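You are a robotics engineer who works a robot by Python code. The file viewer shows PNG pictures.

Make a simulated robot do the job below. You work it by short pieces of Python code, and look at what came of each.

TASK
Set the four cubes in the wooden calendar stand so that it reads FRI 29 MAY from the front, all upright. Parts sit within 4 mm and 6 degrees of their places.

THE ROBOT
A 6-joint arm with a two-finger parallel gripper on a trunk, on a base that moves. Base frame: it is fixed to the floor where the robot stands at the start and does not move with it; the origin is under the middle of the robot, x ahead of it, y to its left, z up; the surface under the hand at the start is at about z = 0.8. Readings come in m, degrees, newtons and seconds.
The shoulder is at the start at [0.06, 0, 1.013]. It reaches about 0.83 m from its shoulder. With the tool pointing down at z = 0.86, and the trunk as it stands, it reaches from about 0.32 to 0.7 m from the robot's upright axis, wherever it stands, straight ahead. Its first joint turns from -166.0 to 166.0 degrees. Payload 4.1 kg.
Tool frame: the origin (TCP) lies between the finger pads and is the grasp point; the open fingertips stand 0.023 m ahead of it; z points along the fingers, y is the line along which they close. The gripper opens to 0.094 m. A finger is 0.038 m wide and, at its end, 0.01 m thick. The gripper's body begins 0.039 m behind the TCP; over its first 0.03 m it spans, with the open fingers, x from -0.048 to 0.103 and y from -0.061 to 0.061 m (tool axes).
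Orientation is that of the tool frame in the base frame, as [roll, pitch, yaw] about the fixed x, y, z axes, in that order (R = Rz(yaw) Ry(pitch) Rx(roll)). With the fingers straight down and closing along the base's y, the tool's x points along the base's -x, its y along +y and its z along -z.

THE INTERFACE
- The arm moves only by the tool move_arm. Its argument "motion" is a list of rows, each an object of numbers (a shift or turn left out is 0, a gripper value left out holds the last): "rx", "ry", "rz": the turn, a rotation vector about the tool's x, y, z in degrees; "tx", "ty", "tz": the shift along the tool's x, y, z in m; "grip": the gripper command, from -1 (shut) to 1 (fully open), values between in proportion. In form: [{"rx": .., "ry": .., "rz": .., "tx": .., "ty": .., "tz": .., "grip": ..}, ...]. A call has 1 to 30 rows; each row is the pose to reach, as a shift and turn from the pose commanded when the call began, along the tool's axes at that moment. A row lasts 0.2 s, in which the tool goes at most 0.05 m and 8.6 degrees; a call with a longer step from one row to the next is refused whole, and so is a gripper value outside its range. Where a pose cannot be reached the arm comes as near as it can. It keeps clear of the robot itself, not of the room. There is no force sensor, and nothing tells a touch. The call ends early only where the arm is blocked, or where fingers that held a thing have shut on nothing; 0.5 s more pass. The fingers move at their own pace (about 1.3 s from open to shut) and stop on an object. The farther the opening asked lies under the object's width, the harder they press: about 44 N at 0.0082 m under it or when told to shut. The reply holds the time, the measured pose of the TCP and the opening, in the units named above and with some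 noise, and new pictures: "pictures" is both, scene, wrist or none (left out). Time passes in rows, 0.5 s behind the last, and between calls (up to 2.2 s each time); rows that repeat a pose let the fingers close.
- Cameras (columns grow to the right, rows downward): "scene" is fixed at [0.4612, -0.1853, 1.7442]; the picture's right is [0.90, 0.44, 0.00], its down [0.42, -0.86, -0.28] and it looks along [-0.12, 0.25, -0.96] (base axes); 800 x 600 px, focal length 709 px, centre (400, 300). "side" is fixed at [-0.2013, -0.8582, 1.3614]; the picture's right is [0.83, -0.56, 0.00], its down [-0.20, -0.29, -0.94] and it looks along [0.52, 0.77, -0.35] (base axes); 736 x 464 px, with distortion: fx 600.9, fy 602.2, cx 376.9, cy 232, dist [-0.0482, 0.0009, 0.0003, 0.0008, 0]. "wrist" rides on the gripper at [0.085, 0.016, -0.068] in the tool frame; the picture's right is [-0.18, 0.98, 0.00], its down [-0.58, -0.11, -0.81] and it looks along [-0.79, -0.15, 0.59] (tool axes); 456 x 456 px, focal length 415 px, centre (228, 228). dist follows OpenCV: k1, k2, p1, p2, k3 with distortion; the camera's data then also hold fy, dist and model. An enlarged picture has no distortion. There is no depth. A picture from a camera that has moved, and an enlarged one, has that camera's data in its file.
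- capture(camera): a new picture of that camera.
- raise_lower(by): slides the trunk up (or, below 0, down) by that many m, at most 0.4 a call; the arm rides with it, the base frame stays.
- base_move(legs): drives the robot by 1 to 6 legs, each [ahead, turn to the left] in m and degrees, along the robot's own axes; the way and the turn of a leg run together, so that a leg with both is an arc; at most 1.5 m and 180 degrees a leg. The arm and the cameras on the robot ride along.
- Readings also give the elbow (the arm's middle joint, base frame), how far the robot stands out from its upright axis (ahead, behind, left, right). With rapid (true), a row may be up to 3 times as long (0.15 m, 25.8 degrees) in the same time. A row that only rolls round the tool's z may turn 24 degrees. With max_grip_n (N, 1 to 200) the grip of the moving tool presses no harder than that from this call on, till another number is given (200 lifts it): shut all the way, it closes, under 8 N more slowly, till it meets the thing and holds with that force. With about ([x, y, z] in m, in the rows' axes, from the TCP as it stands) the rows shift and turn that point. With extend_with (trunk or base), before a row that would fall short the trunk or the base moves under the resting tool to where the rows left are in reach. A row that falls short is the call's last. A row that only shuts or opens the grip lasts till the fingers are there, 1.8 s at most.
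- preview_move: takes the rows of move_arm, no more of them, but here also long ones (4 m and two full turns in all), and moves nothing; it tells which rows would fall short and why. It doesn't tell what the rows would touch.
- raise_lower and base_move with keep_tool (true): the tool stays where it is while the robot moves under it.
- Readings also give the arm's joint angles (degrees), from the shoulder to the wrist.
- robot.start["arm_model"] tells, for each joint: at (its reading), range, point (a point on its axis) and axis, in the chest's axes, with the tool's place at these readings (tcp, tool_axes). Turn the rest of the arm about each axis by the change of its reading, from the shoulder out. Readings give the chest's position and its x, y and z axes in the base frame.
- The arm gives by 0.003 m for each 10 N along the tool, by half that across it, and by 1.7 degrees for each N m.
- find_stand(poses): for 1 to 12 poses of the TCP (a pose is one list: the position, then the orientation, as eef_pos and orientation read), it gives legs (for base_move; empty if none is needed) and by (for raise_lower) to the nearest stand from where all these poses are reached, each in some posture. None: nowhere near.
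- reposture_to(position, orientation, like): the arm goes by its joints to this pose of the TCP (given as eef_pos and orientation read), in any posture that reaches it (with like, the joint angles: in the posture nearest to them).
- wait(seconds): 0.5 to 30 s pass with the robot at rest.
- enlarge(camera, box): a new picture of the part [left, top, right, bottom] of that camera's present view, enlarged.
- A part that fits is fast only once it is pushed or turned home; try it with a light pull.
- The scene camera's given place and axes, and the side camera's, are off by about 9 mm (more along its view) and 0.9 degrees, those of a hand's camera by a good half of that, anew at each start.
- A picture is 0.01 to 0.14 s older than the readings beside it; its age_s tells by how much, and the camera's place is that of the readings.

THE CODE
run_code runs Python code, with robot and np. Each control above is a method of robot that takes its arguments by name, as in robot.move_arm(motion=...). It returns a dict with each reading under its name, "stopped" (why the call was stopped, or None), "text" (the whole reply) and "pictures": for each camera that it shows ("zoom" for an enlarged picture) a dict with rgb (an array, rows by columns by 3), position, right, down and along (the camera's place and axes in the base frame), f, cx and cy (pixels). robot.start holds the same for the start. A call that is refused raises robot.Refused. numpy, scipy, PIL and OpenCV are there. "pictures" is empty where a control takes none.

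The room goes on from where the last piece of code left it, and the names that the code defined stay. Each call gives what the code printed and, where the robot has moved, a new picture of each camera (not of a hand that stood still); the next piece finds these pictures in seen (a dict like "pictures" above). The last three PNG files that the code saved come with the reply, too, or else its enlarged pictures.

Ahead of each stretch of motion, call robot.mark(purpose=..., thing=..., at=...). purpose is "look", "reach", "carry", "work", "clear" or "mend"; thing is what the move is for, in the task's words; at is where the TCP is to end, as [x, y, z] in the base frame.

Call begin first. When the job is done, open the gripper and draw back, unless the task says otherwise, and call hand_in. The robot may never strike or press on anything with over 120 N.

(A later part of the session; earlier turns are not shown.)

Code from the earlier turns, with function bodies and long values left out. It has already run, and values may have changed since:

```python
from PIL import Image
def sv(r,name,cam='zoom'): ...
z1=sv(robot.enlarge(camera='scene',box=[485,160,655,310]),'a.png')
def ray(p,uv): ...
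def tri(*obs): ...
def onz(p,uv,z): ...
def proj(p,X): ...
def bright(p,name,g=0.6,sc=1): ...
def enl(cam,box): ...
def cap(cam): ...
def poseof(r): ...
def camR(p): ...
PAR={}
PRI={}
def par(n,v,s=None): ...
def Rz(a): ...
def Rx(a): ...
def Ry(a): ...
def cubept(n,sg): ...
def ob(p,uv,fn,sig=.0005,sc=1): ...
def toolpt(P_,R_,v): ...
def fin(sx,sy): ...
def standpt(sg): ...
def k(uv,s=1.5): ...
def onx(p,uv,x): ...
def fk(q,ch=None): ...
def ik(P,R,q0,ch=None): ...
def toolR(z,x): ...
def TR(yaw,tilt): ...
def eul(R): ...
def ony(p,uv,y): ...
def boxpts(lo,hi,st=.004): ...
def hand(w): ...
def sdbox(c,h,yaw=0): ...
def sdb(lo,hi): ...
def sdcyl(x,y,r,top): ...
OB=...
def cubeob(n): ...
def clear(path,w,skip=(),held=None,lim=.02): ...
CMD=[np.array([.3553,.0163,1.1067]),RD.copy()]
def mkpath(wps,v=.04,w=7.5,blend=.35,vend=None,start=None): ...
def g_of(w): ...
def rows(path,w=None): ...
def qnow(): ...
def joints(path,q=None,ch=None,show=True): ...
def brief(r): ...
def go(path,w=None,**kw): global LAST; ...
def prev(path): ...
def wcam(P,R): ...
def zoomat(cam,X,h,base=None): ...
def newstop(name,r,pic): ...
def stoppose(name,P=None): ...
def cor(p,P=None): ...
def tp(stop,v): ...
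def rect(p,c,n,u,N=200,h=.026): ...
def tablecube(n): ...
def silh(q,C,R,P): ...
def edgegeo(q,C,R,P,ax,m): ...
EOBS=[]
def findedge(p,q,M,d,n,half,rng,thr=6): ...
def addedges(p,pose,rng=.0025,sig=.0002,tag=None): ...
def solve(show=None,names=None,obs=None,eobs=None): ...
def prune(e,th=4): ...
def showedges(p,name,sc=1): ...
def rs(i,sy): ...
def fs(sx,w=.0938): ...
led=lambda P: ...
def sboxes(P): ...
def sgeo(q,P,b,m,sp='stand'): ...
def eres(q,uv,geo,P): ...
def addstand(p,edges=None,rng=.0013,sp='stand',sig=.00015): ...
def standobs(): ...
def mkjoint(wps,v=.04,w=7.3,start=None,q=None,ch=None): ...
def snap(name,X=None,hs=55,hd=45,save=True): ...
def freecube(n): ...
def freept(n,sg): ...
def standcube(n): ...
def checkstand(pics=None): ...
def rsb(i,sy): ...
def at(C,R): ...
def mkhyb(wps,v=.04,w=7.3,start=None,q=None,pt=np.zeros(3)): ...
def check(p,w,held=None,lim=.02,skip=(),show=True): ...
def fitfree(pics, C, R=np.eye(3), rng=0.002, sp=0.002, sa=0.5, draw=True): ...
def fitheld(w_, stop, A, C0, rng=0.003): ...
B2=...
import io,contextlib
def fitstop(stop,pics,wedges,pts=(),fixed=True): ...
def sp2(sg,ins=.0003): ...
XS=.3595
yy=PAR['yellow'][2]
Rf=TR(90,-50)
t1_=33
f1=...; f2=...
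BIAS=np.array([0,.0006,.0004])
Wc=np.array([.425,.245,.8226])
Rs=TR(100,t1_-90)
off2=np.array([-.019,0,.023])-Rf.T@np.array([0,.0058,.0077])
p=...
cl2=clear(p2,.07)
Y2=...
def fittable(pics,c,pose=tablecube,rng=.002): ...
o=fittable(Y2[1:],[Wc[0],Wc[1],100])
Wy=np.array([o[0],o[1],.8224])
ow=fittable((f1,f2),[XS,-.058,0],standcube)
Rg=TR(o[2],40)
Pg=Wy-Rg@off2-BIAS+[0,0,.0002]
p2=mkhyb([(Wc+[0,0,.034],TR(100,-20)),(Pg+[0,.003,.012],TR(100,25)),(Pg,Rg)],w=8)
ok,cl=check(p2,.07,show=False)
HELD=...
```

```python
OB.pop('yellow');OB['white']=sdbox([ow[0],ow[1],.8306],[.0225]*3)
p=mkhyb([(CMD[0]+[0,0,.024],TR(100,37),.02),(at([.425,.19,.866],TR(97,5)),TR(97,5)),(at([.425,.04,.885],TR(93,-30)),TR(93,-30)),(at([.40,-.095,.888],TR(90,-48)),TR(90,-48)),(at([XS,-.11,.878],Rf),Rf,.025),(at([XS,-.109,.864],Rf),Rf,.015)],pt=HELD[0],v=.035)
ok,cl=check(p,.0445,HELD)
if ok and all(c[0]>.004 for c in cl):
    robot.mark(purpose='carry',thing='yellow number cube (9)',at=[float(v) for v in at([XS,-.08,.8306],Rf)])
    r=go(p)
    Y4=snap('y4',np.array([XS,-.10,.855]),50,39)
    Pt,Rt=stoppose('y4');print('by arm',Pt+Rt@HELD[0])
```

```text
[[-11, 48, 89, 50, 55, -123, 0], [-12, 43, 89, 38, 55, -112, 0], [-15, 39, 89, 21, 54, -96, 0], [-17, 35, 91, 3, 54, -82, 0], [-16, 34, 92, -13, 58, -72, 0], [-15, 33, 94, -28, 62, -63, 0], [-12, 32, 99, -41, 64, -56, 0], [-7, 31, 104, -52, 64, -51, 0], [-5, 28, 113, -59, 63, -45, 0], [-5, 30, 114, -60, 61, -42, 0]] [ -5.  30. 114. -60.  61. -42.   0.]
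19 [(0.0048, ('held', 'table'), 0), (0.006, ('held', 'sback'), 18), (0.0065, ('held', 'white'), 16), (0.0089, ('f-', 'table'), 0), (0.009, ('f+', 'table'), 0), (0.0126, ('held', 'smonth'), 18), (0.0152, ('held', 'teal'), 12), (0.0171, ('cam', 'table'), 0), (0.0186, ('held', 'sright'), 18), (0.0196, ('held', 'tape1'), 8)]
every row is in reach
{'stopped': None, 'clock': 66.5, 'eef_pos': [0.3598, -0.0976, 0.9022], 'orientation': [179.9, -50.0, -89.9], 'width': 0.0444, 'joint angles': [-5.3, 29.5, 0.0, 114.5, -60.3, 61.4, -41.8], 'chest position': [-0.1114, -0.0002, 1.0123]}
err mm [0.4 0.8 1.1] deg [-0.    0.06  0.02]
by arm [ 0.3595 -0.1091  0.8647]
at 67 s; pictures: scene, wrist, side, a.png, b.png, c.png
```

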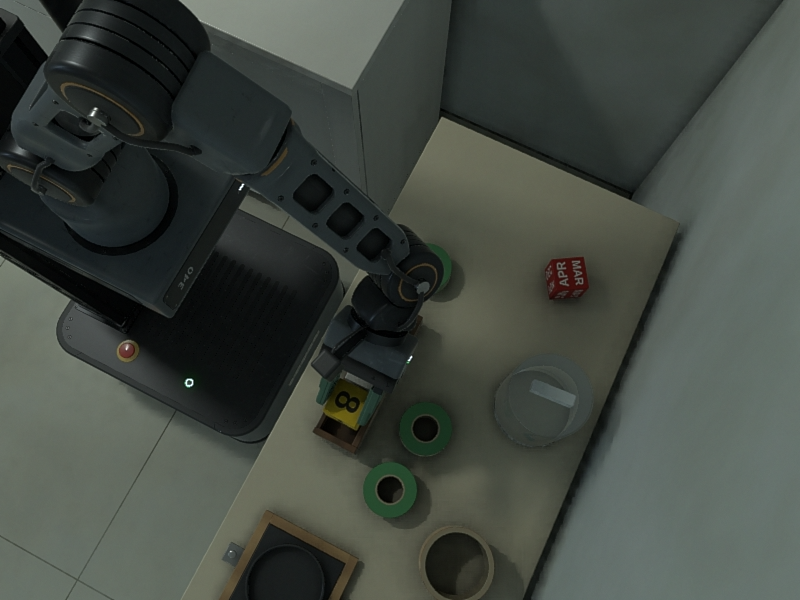

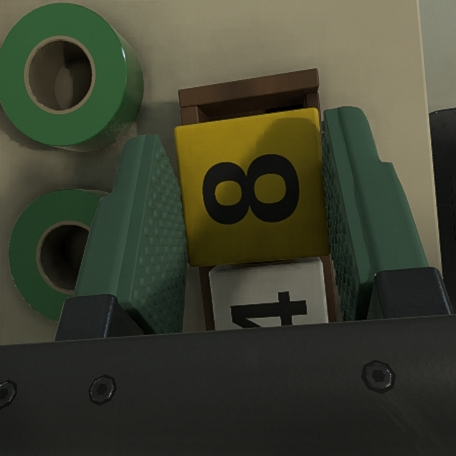

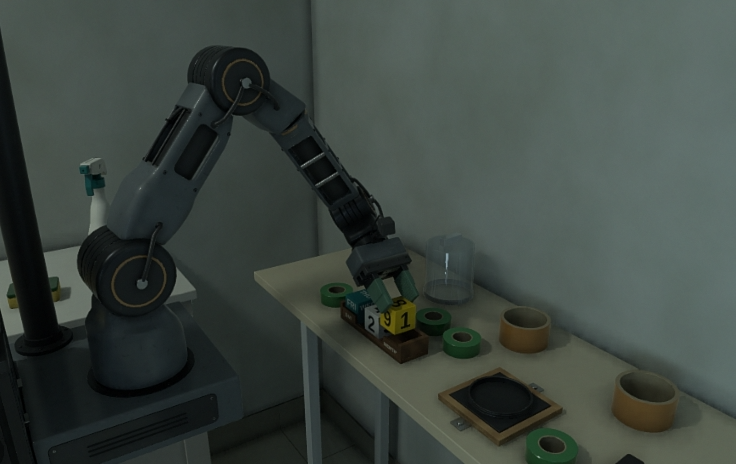

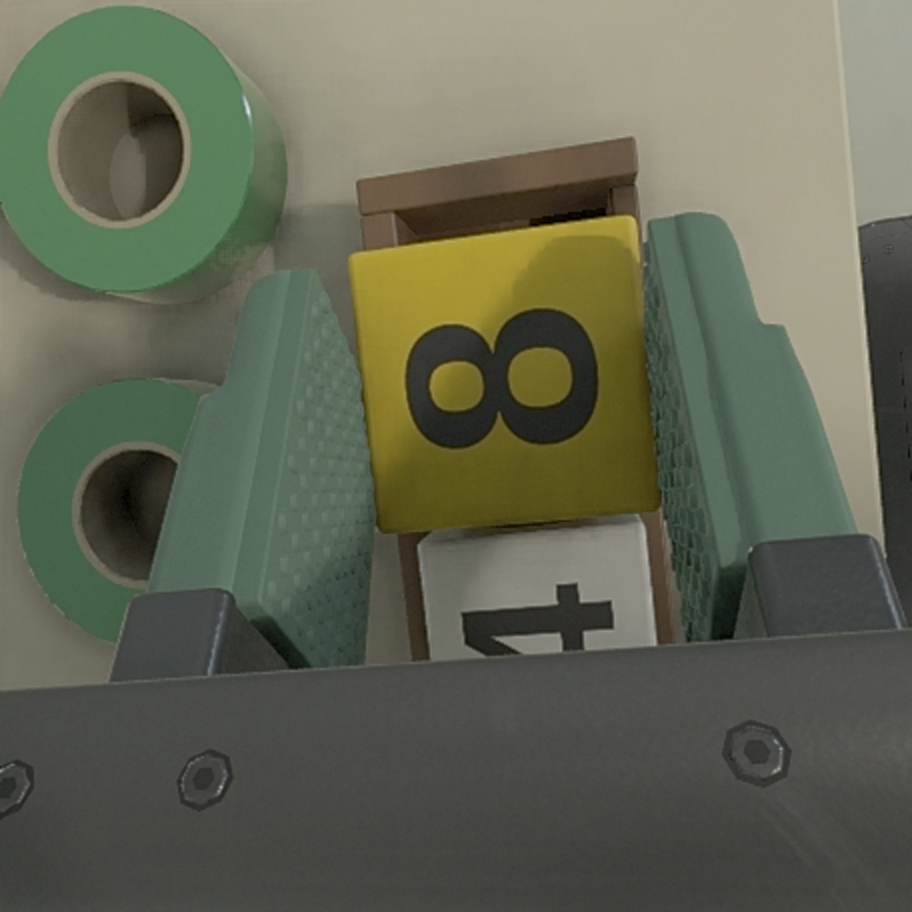

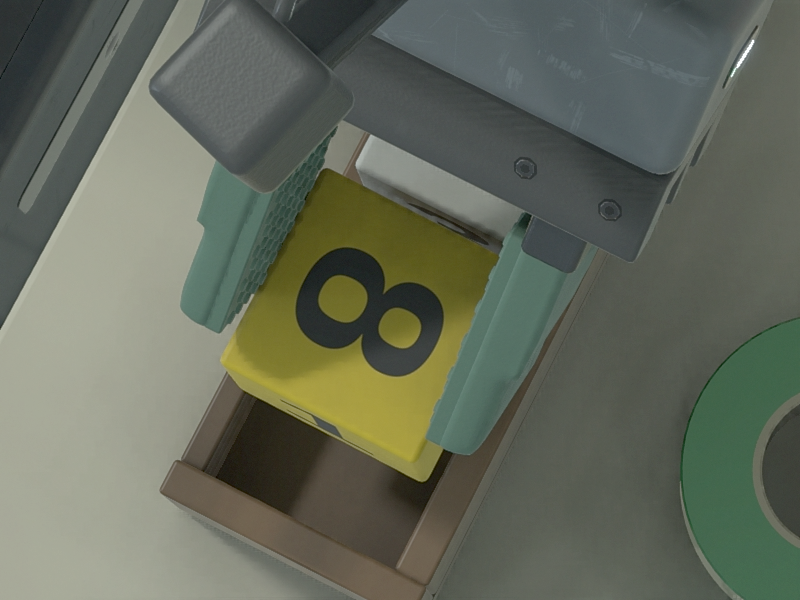

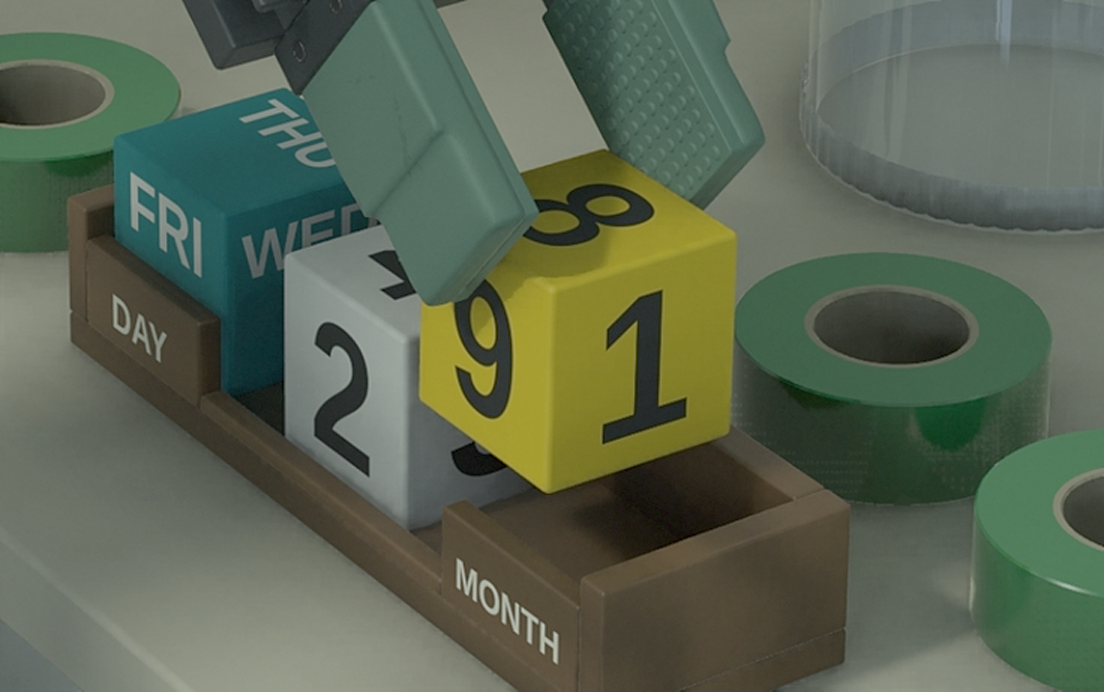

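```python
WE=[('right',(0,-1,1))];PTS=[((356,181),sp2((1,-1,1))),((635,137),sp2((-1,-1,1)))]
fitstop('y4',Y4,WE,PTS,fixed=False)
C,R=fitstop('y4',Y4,WE,PTS)
C2,R2=fitfree(Y4[1:],C)
```

```text
median 0.7465346816147851 outliers []
[('wr', ('right', (0, -1, 1)), 0.4)]
cube [ 0.3594 -0.1087  0.8642] rot [ 0.0979 -0.0452 -0.3168] bias [-0.0001  0.0009  0.0006]
median 0.7991732520506348 outliers []
[('wr', ('right', (0, -1, 1)), 0.4), ('sc', None, 0.8), ('sc', None, 0.9), ('sc', None, 0.3), ('sc', None, 1.8), ('si', None, 1.2), ('si', None, 1.3), ('si', None, 0.7), ('si', None, 1.1), ('si', None, 0.3), ('si', None, 0.5)]
cube [ 0.3592 -0.1085  0.8643] rot [ 0.0147  0.0433 -0.346 ] bias [-0.0002  0.0011  0.0007]
tmp [ 0.3591 -0.1085  0.8644 -0.0708  0.5788 -0.4768] +- [0.0001 0.0001 0.0001 0.1974 0.2811 0.2227]
median 0.4251748151748681 outliers []
edges ['scene', 'scene', 'scene', 'scene', 'side', 'side', 'side', 'side', 'side', 'side']
at 67 s; pictures: a.png, b.png, c.png
```

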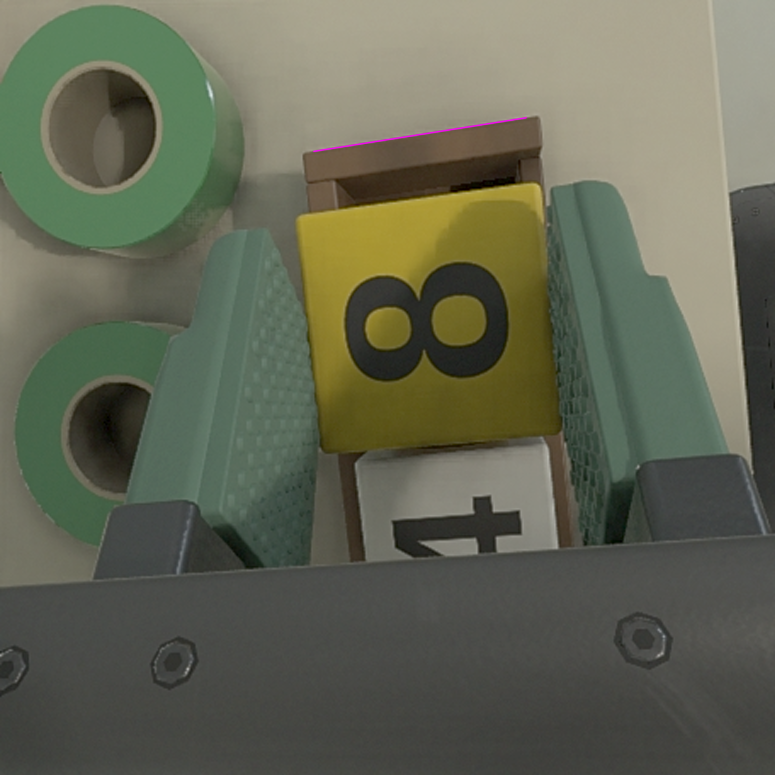

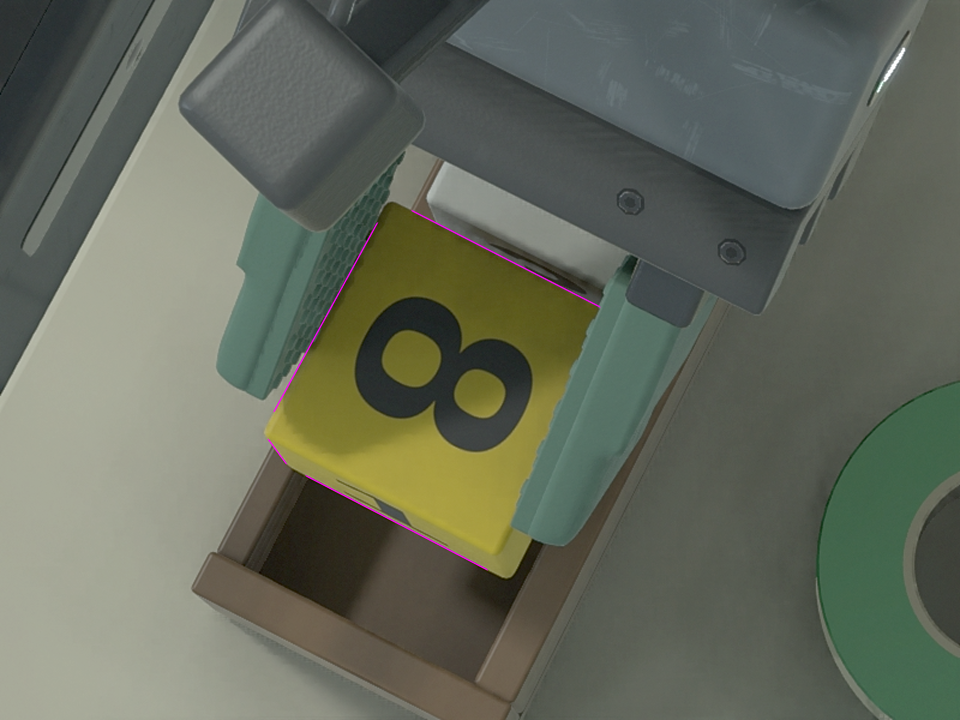

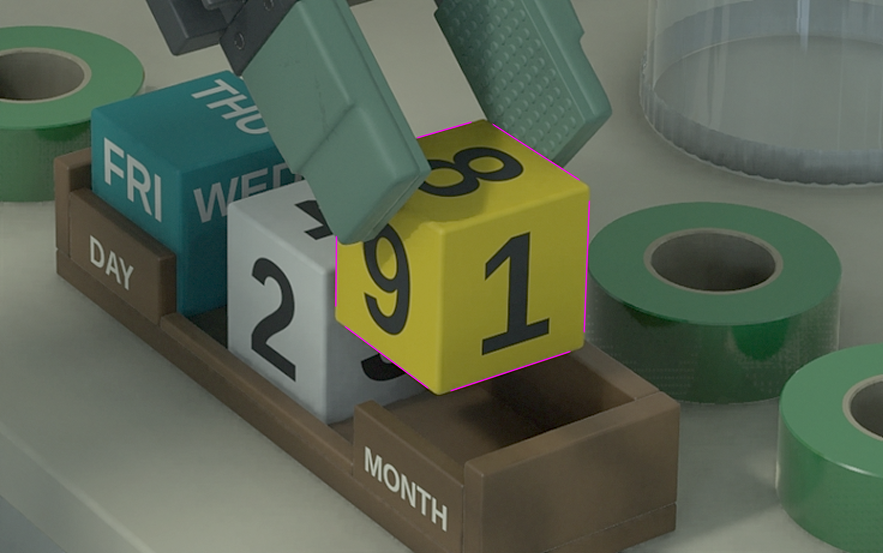

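```python
Cn=CMD[0]+CMD[1]@HELD[0];d=C-Cn;print(d)
R_=Rz(.3)@Rf
def at2(c): return np.array(c)-R_@HELD[0]-d
p=mkpath([(at2([XS,-.107,.8322]),R_,.01),(at2([XS,-.085,.8318]),R_,.008),(at2([XS,-.0797,.8309]),R_,.004)])
robot.mark(purpose='carry',thing='yellow number cube (9)',at=[float(v) for v in p[-1][0]])
r=go(p+[p[-1]],[None]*len(p)+[.064])
Y5=snap('y5',np.array([XS,-.07,.84]),60,39)
```

```text
[-0.0003  0.0011  0.0007]
{'stopped': None, 'clock': 69.2, 'eef_pos': [0.361, -0.0681, 0.8679], 'orientation': [179.9, -50.1, -90.1], 'width': 0.064, 'joint angles': [-9.3, 34.9, 0.0, 113.3, -59.7, 61.3, -36.5], 'chest position': [-0.1115, -0.0001, 1.0123]}
err mm [1.3 1.5 0.3] deg [-0.1   0.06 -0.48]
at 69 s; pictures: scene, wrist, side, a.png, b.png, c.png
```

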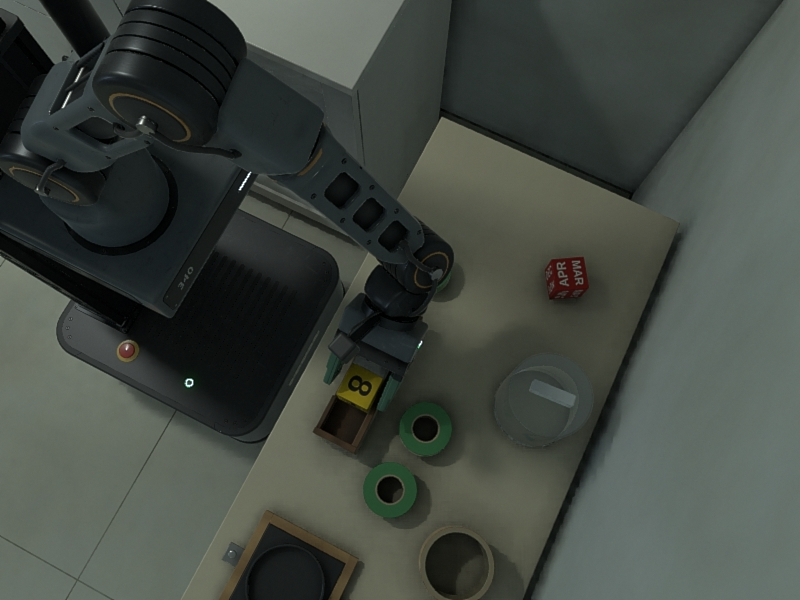

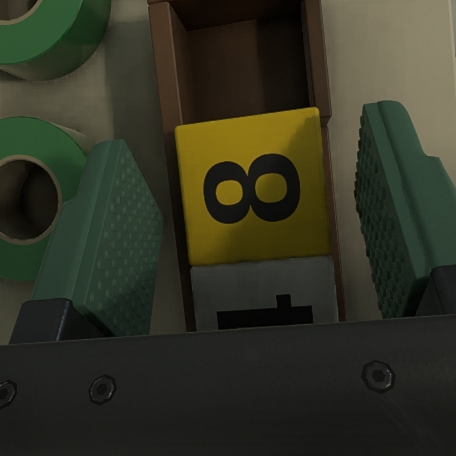

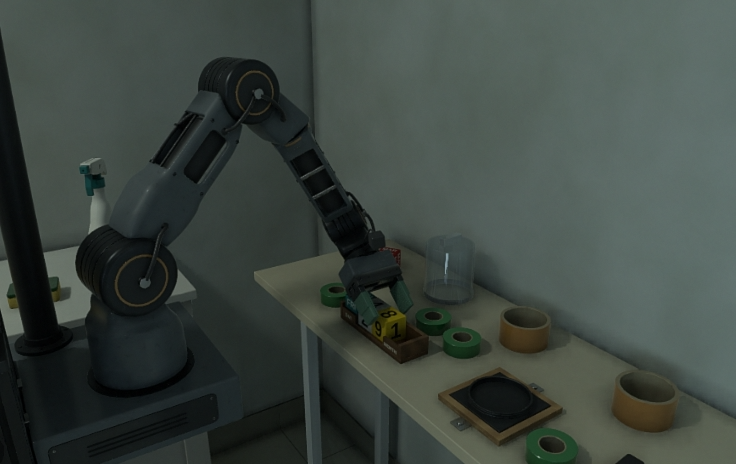

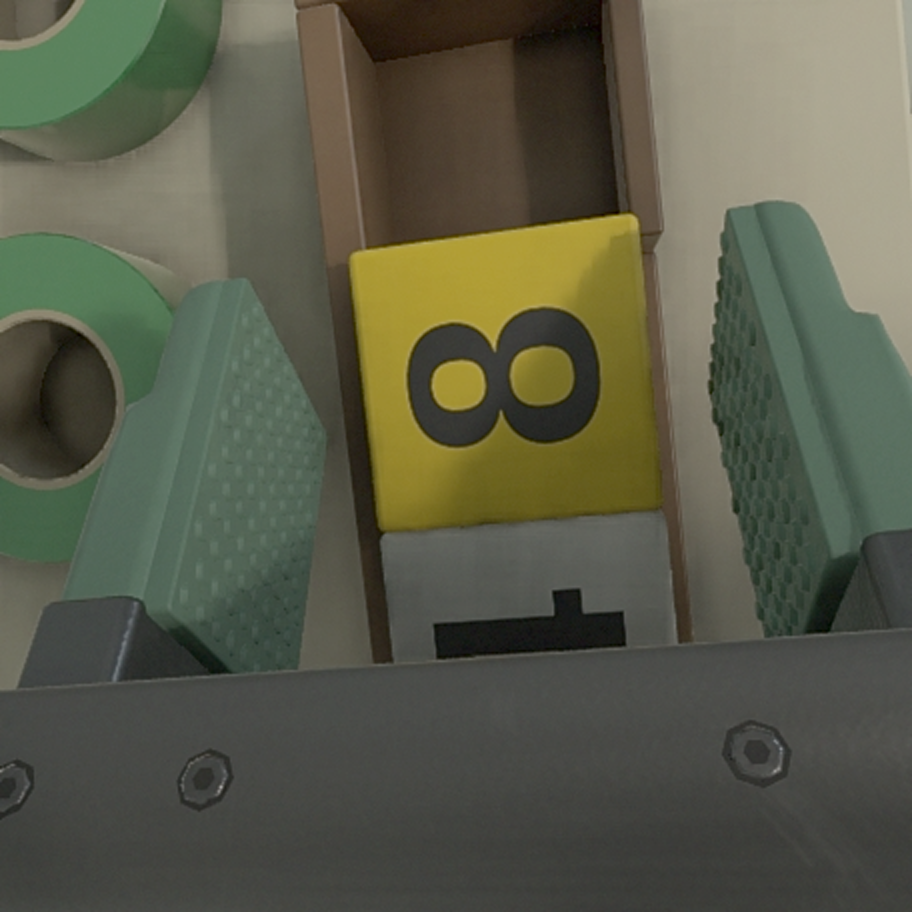

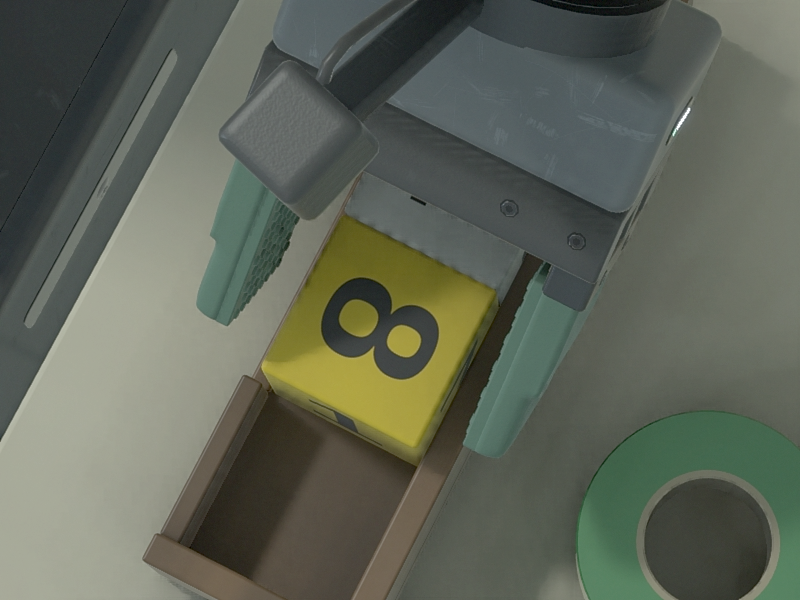

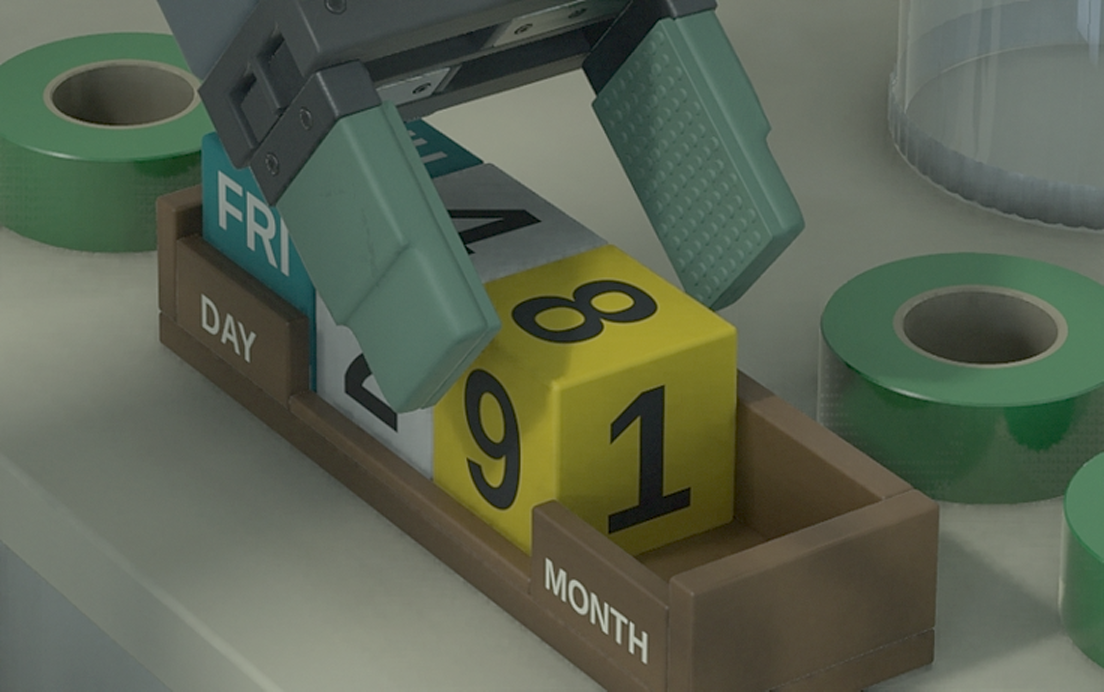

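```python
oy=fittable(Y5[1:],[XS,-.0797,0],standcube);s2_=checkstand()
print('gap',oy[1]-.0225-(s2_[1]-PAR['stand'][4]+PAR['sw'][0]))
OB['yellow']=sdbox([oy[0],oy[1],.8306],[.0225]*3);OB['white']=sdbox([XS,oy[1]+.045,.8306],[.0225]*3)
Cr,Ar=tablecube('red')(PAR);yr=PAR['red'][2]
Image.fromarray(np.hstack([rect(p_,Cr-Ar[:,1]*.0225,-Ar[:,1],Ar[:,0],300) for p_ in (B2[2],z1)])).save('a.png')
off3=np.array([0,0,.024]);Rg=TR(yr+90,-15);Pg=Cr-Rg@off3-BIAS
p=mkhyb([(CMD[0]+[0,.006,.035],TR(90,-48),.03),(np.array([.44,.09,.93]),TR(105,-32)),(Pg+[-.012,-.002,.055],TR(yr+88,-17)),(Pg+[0,0,.025],Rg,.025),(Pg,Rg,.014)],w=8)
W_=[.064]*3+[.07]*(len(p)-3)
ok,cl=check(p,W_,lim=.04)
```

```text
[ 0.3597 -0.0802 -0.3359] 9 edges
median 1.1697311253789402 outliers [(np.int64(0), 'scene', 3.7), (np.int64(2), 'scene', 4.5), (np.int64(4), 'scene', 5.6), (np.int64(5), 'side', 6.8), (np.int64(6), 'side', 7.7)]
median 0.6517026934567935 outliers []
stand shift [ 0.0001 -0.      0.0229] 12
gap 0.04670038558379719
[[-9, 33, 114, -59, 61, -38, 0], [-10, 30, 113, -56, 62, -42, 0], [-12, 30, 110, -52, 63, -47, 0], [-15, 31, 105, -47, 63, -52, 0], [-18, 32, 100, -43, 63, -57, 0], [-20, 33, 95, -39, 63, -61, 0], [-21, 37, 88, -34, 63, -67, 0], [-22, 42, 79, -29, 64, -75, 0], [-22, 48, 69, -24, 65, -83, 0], [-22, 53, 61, -19, 65, -89, 0], [-22, 57, 57, -17, 65, -92, 0], [-22, 59, 56, -17, 63, -93, 0], [-22, 60, 56, -17, 62, -93, 0], [-22, 61, 56, -17, 62, -92, 0]] [-22.  61.  56. -17.  62. -92.   0.]
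14 [(0.0094, ('f-', 'yellow'), 0), (0.0096, ('f+', 'yellow'), 0), (0.0103, ('f-', 'red'), 10), (0.011, ('f+', 'white'), 0), (0.0111, ('f-', 'white'), 0), (0.0113, ('f-', 'sback'), 0), (0.0128, ('f+', 'red'), 12), (0.0175, ('f+', 'table'), 13), (0.0175, ('f-', 'table'), 13), (0.0191, ('box', 'teal'), 0), (0.0236, ('box', 'white'), 0), (0.028, ('body', 'white'), 0), (0.0293, ('body', 'teal'), 0), (0.0319, ('f+', 'teal'), 3), (0.0322, ('f-', 'tape2'), 0), (0.0342, ('f-', 'teal'), 0), (0.0344, ('body', 'red'), 13), (0.0351, ('f+', 'smonth'), 0), (0.0352, ('cam', 'jar'), 13), (0.0353, ('f+', 'slip'), 0), (0.0365, ('box', 'sback'), 0), (0.039, ('f-', 'sfloor'), 0), (0.0392, ('f+', 'sfloor'), 0)]
every row is in reach
at 69 s; pictures: scene, wrist, side, a.png
```

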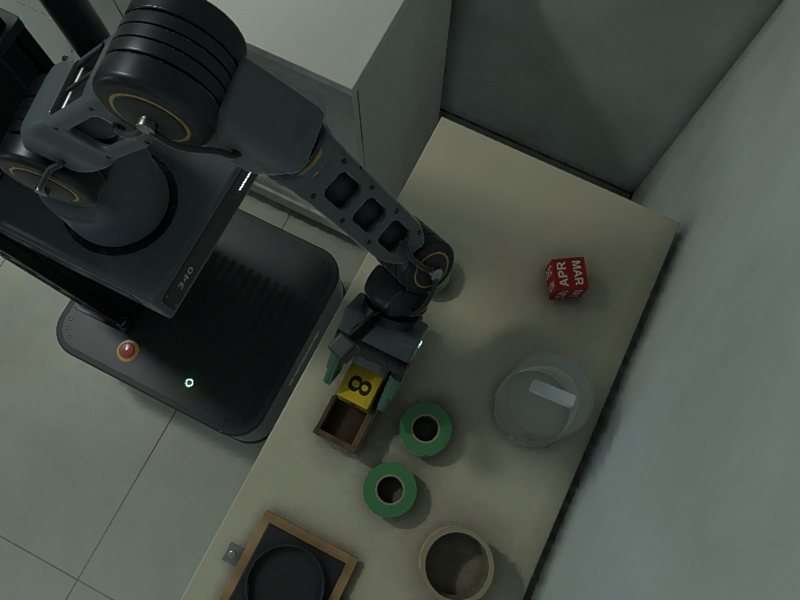

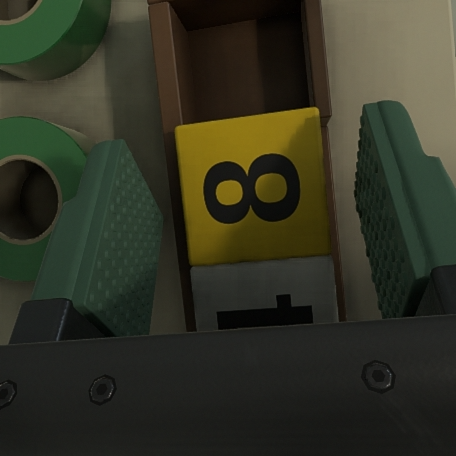

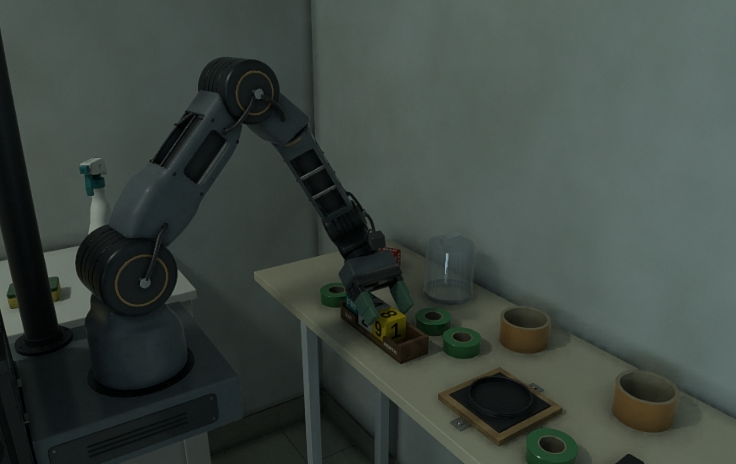

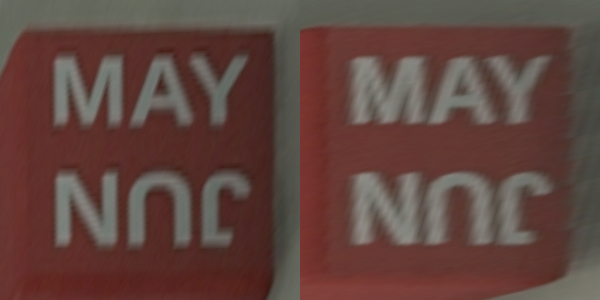

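```python
robot.mark(purpose='reach',thing='red month cube (MAY)',at=[float(v) for v in Pg])
r=go(p+[p[-1]],W_+[0.0])
E1=snap('r1',Cr,50,39,save=False);HELD=fitheld(E1[0],'r1',Rz(yr),Cr);OB.pop('red')
f1=enl('scene',[265,292,480,458]);f2=enl('side',[330,285,445,365]);f3=zoomat('scene',[XS,-.105,.84],50)
Wc=np.array([.44,.24,.8227]);Rs=TR(7,-15)
p=mkhyb([(CMD[0]+[-.004,.002,.02],TR(yr+85,-15),.02),(at([.485,.21,.848],TR(65,-13)),TR(65,-13)),(at(Wc+[.002,0,.016],TR(10,-15)),TR(10,-15)),(at(Wc,Rs),Rs,.01)],w=8.2,pt=HELD[0])
ok,cl=check(p,.0445,HELD,lim=.03)
if ok and abs(r['width']-.044)<.002 and all(c[0]>.004 or c[1]==('held','table') for c in cl):
    robot.mark(purpose='carry',thing='red month cube (MAY)',at=[float(v) for v in p[-1][0]])
    r=go(p+[p[-1]],[None]*len(p)+[.085])
    E2=snap('r2',Wc,50,39)
```

```text
{'stopped': None, 'clock': 73.7, 'eef_pos': [0.5377, 0.1868, 0.8471], 'orientation': [-179.8, -14.9, -58.3], 'width': 0.0442, 'joint angles': [-21.7, 60.6, 0.0, 55.7, -16.7, 61.9, -92.2], 'chest position': [-0.1116, -0.0002, 1.0123]}
err mm [0.1 1.8 2. ] deg [ 0.19 -0.11 -0.11]
[0.4 0.3 2.7 1.3 1.4 1.3]
held [ 0.0002 -0.0001  0.0252] centre [0.5409 0.1805 0.8222]
[[-22, 60, 55, -17, 63, -91, 0], [-22, 59, 55, -15, 67, -80, 0], [-23, 59, 55, -13, 71, -65, 0], [-24, 59, 54, -10, 74, -49, 0], [-24, 59, 55, -8, 77, -34, 0], [-24, 58, 56, -4, 77, -20, 0], [-24, 58, 58, -1, 78, -5, 0], [-25, 57, 59, 3, 78, 9, 0], [-24, 58, 60, 4, 76, 15, 0]] [-24.  58.  61.   5.  76.  16.   0.]
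18 [(-0.0002, ('held', 'table'), 17), (0.019, ('f+', 'table'), 17), (0.019, ('f-', 'table'), 17)]
every row is in reach
{'stopped': None, 'clock': 78.4, 'eef_pos': [0.4473, 0.2414, 0.8491], 'orientation': [-179.9, -14.8, -173.1], 'width': 0.0855, 'joint angles': [-24.4, 57.8, 0.0, 60.7, 4.5, 75.7, 16.0], 'chest position': [-0.1115, -0.0001, 1.0123]}
err mm [0.6 1.1 2.5] deg [-0.07 -0.21 -0.07]
at 78 s; pictures: scene, wrist, side, a.png, b.png, c.png
```

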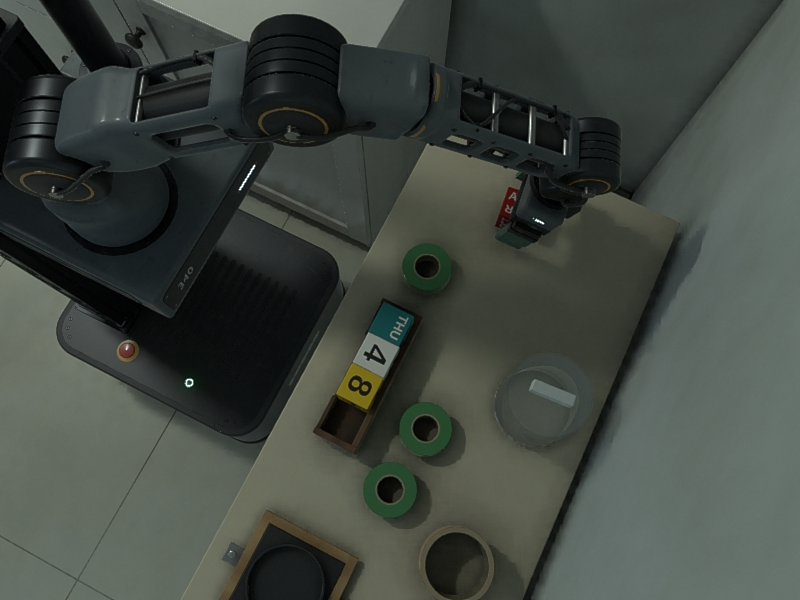

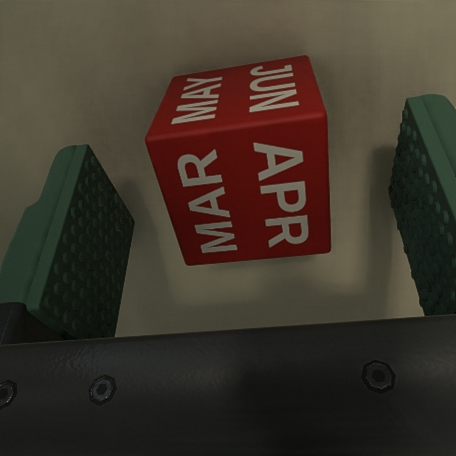

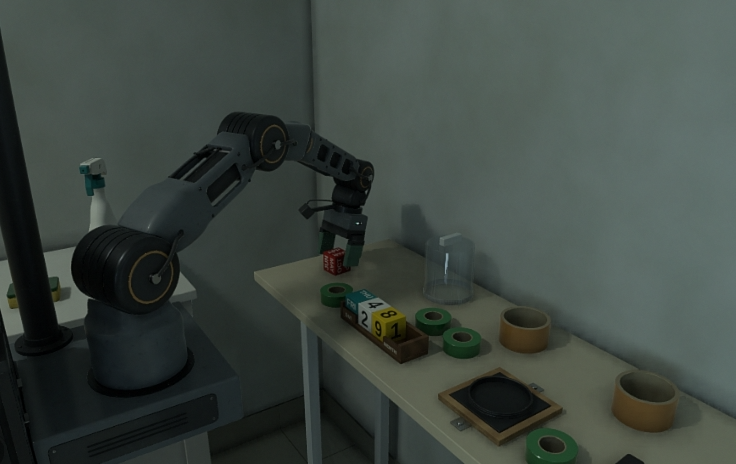

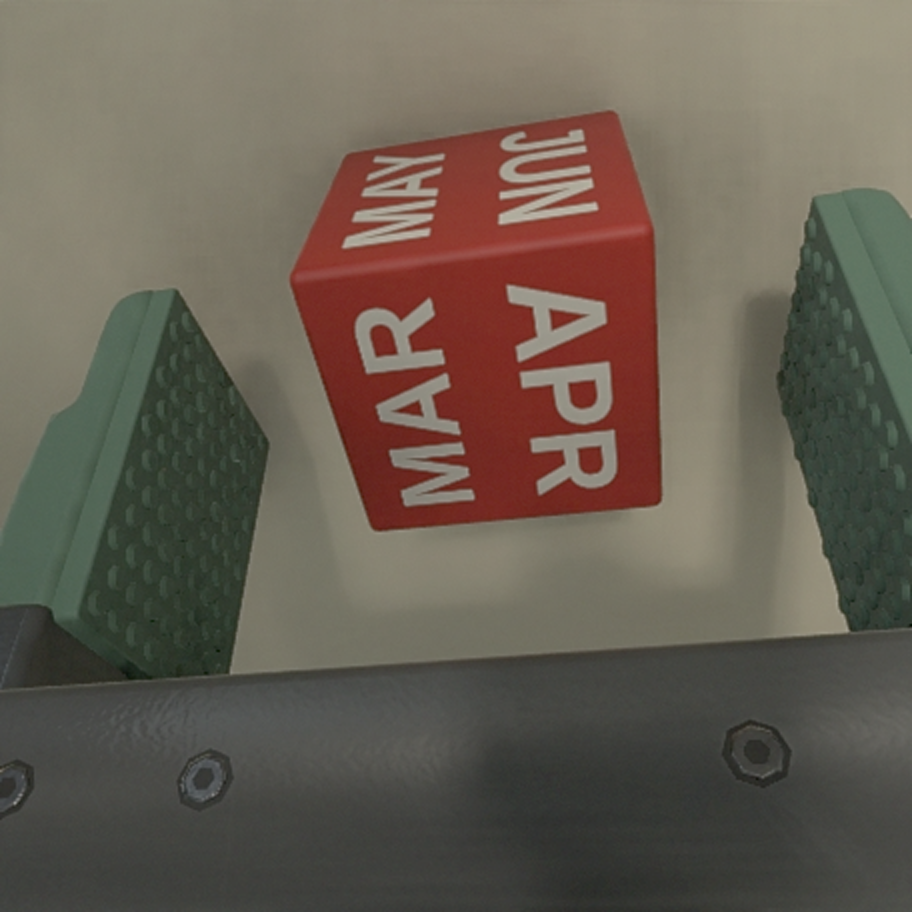

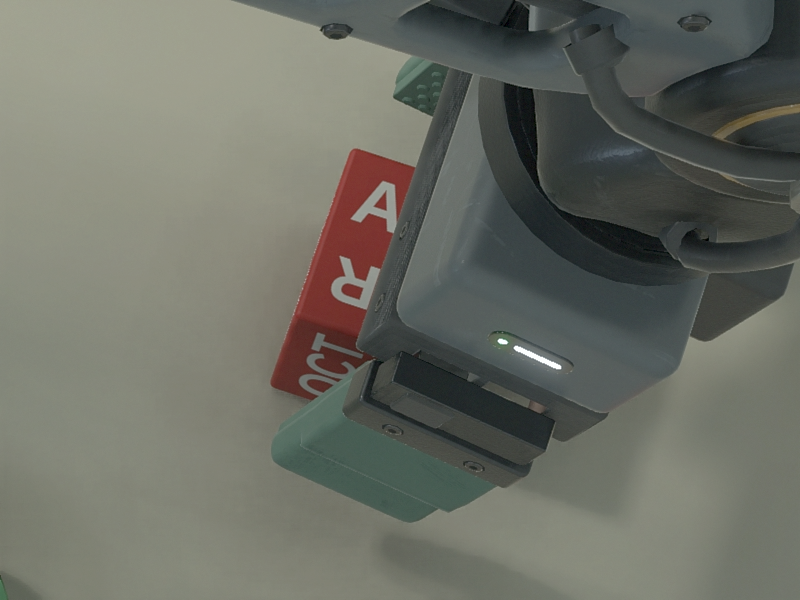

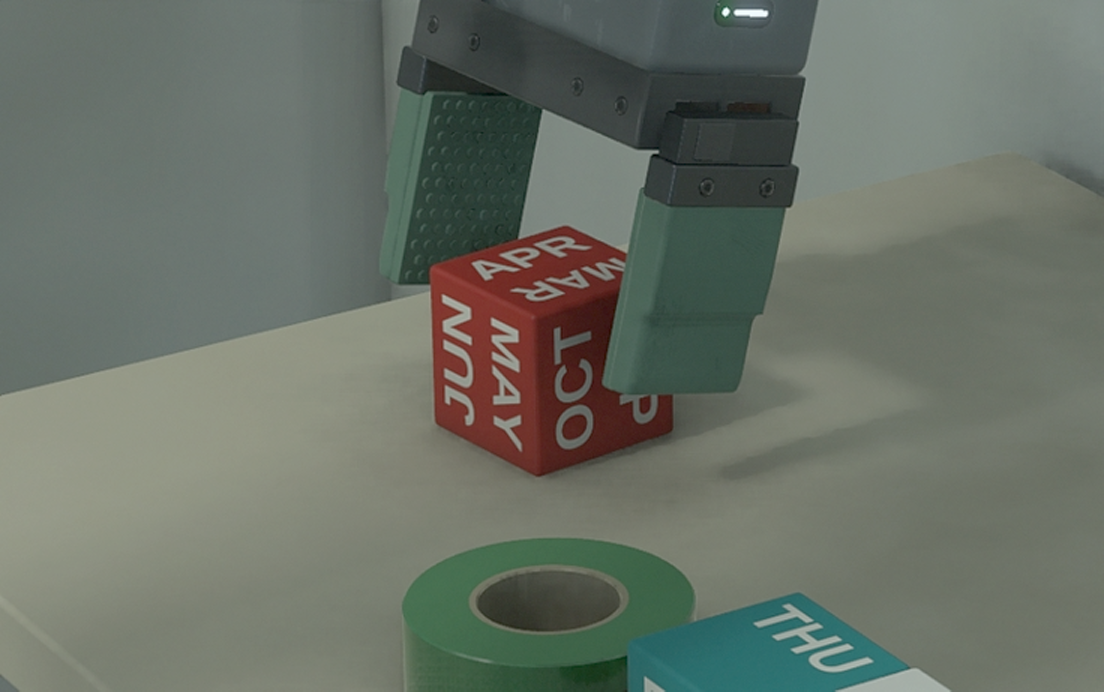

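```python
o=fittable(E2[1:],[Wc[0],Wc[1],97]);o2=fittable(E2[:1],[Wc[0],Wc[1],97]);o=(o+o2)/2;Wy=np.array([o[0],o[1],.8224]);OB['red']=sdbox(Wy,[.0225]*3,o[2])
Rg=TR(o[2],40);Pg=Wy-Rg@off2-BIAS
p2=mkhyb([(Wy+[0,-.006,.033],TR(60,10)),(Pg+[0,.005,.012],TR(92,32)),(Pg,Rg)],w=8.2)
W_=[.085]*(len(p2)-4)+[.07]*4
ok,cl=check(p2,W_)
if ok and all(c[0]>.0025 for c in cl):
    robot.mark(purpose='reach',thing='red month cube (MAY)',at=[float(v) for v in Pg])
    r=go(p2+[p2[-1]],W_+[0.0])
    E3=snap('r3',Wy,50,39,save=False)
    HELD=fitheld(E3[0],'r3',Rz(o[2]),Wy);print(off2,stoppose('r3')[0]-CMD[0])
```

```text
[ 0.4403  0.2399 96.5396] 8 edges
[ 0.44    0.2398 96.9277] 6 edges
[[-24, 57, 62, 5, 74, 13, 0], [-24, 53, 69, 6, 66, -2, 0], [-24, 48, 77, 7, 57, -17, 0], [-24, 45, 84, 8, 48, -33, 0], [-22, 43, 87, 14, 43, -52, 0], [-18, 44, 88, 26, 45, -75, 0], [-15, 45, 89, 38, 47, -98, 0], [-11, 48, 88, 50, 53, -120, 0]] [ -10.   49.   88.   52.   54. -123.    0.]
16 [(0.0029, ('f+', 'table'), 15), (0.0029, ('f-', 'table'), 15), (0.007, ('f+', 'red'), 9), (0.0092, ('cam', 'table'), 15), (0.0124, ('f-', 'red'), 15)]
every row is in reach
{'stopped': None, 'clock': 83.4, 'eef_pos': [0.4448, 0.2024, 0.834], 'orientation': [-179.9, 39.9, -83.2], 'width': 0.0439, 'joint angles': [-10.0, 49.1, 0.0, 87.6, 52.2, 54.2, -122.7], 'chest position': [-0.1115, -0.0001, 1.0123]}
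err mm [ 0.3 -0.1  0.8] deg [-0.09 -0.09  0.  ]
[0.2 0.6 0.3 1. ]
held [-0.0219 -0.0002  0.0332] centre [0.44   0.2406 0.8226]
[-0.0212 -0.      0.0324] [-0.0002  0.0003  0.0008]
at 83 s; pictures: scene, wrist, side, 242_zoom.png, 244_zoom.png
```

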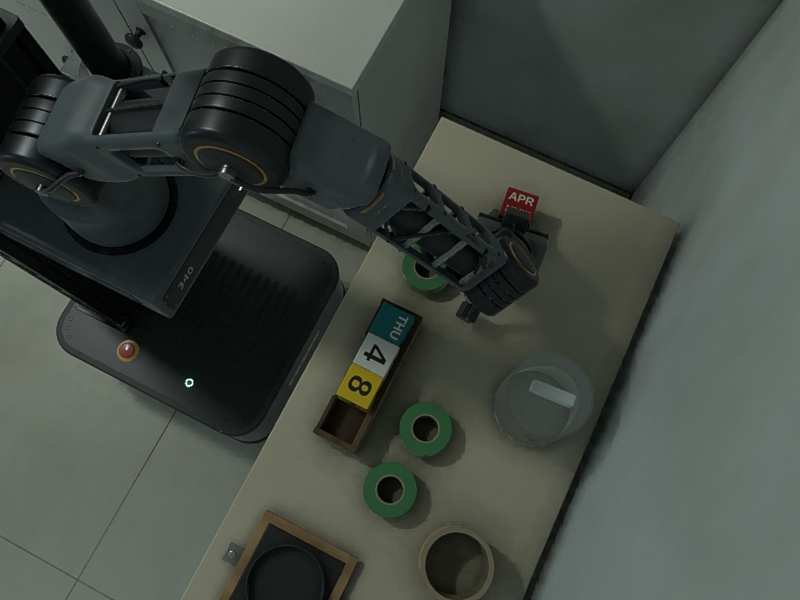

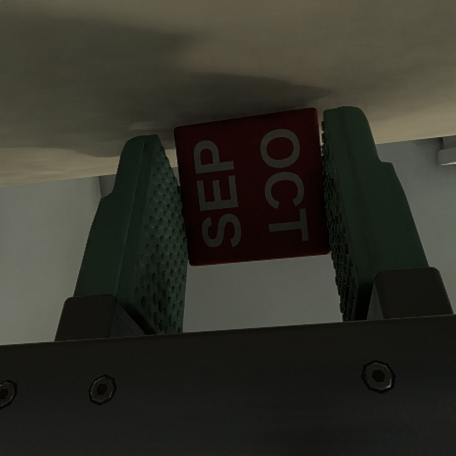

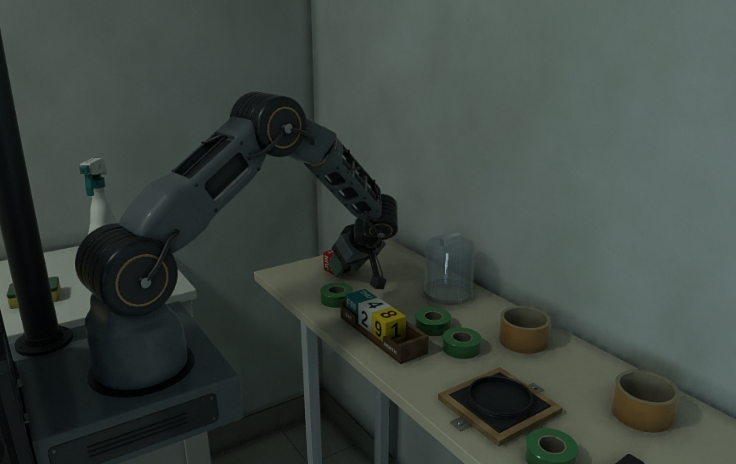

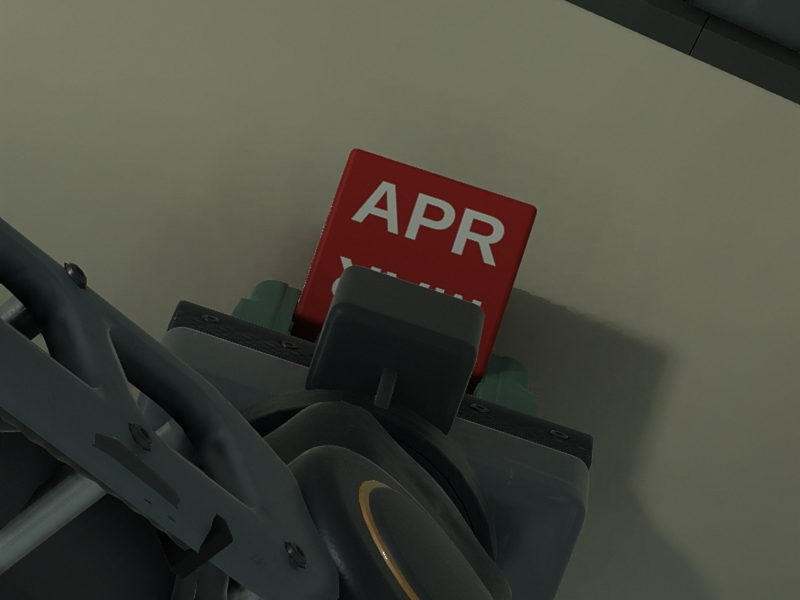

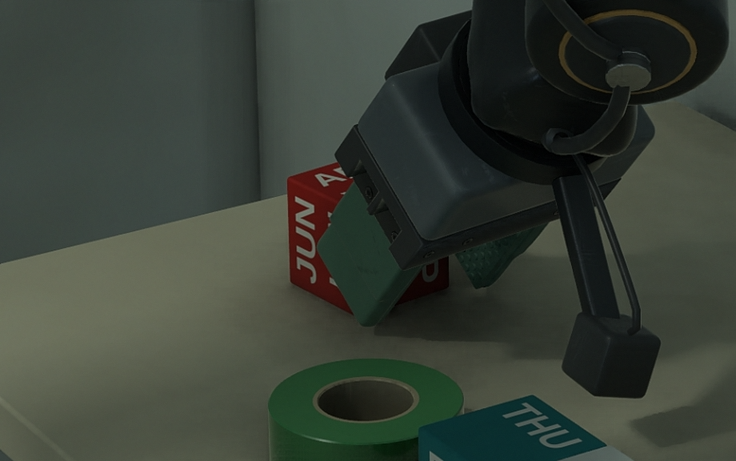

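```python
OB.pop('red');BIAS=np.array([-.0002,.001,.0006]);Rf2=Rz(.1)@Rf
p=mkhyb([(CMD[0]+[0,0,.024],TR(97,37),.02),(at([.435,.185,.866],TR(95,5)),TR(95,5)),(at([.432,.03,.885],TR(92,-30)),TR(92,-30)),(at([.41,-.118,.886],TR(90,-48)),TR(90,-48)),(at([XS,-.133,.876],Rf2),Rf2,.025),(at([XS,-.1285,.8635],Rf2),Rf2,.012)],pt=HELD[0],v=.035)
ok,cl=check(p,.0445,HELD)
if ok and all(c[0]>.003 for c in cl):
    robot.mark(purpose='carry',thing='red month cube (MAY)',at=[float(v) for v in at([XS,-.126,.8306],Rf2)])
    r=go(p)
    E4=snap('r4',np.array([XS,-.115,.85]),50,39)
    Pt,Rt=stoppose('r4');print('by arm',Pt+Rt@HELD[0])
```

```text
[[-10, 48, 88, 51, 54, -121, 0], [-11, 44, 87, 39, 54, -110, 0], [-14, 40, 87, 21, 54, -95, 0], [-16, 36, 89, 3, 54, -81, 0], [-15, 35, 91, -13, 58, -72, 0], [-14, 34, 93, -28, 62, -64, 0], [-11, 33, 97, -40, 64, -58, 0], [-5, 32, 101, -52, 63, -54, 0], [-2, 30, 109, -59, 62, -48, 0], [-2, 29, 115, -62, 60, -43, 0]] [ -2.  29. 115. -62.  60. -43.   0.]
20 [(0.0045, ('held', 'table'), 0), (0.0048, ('held', 'yellow'), 19), (0.0051, ('held', 'sright'), 19), (0.0052, ('held', 'sback'), 19), (0.0087, ('f-', 'table'), 0), (0.0088, ('f+', 'table'), 0), (0.0119, ('held', 'smonth'), 19), (0.0169, ('cam', 'table'), 0), (0.0182, ('held', 'white'), 14)]
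every row is in reach
{'stopped': None, 'clock': 87.7, 'eef_pos': [0.3587, -0.1164, 0.9025], 'orientation': [-179.6, -50.0, -90.0], 'width': 0.0439, 'joint angles': [-2.6, 29.1, 0.0, 115.2, -62.5, 59.6, -42.2], 'chest position': [-0.1114, -0.0001, 1.0123]}
err mm [-0.8  1.8  1.5] deg [ 0.   -0.26  0.21]
by arm [ 0.3592 -0.1289  0.8641]
at 88 s; pictures: scene, wrist, side, a.png, b.png, c.png
```

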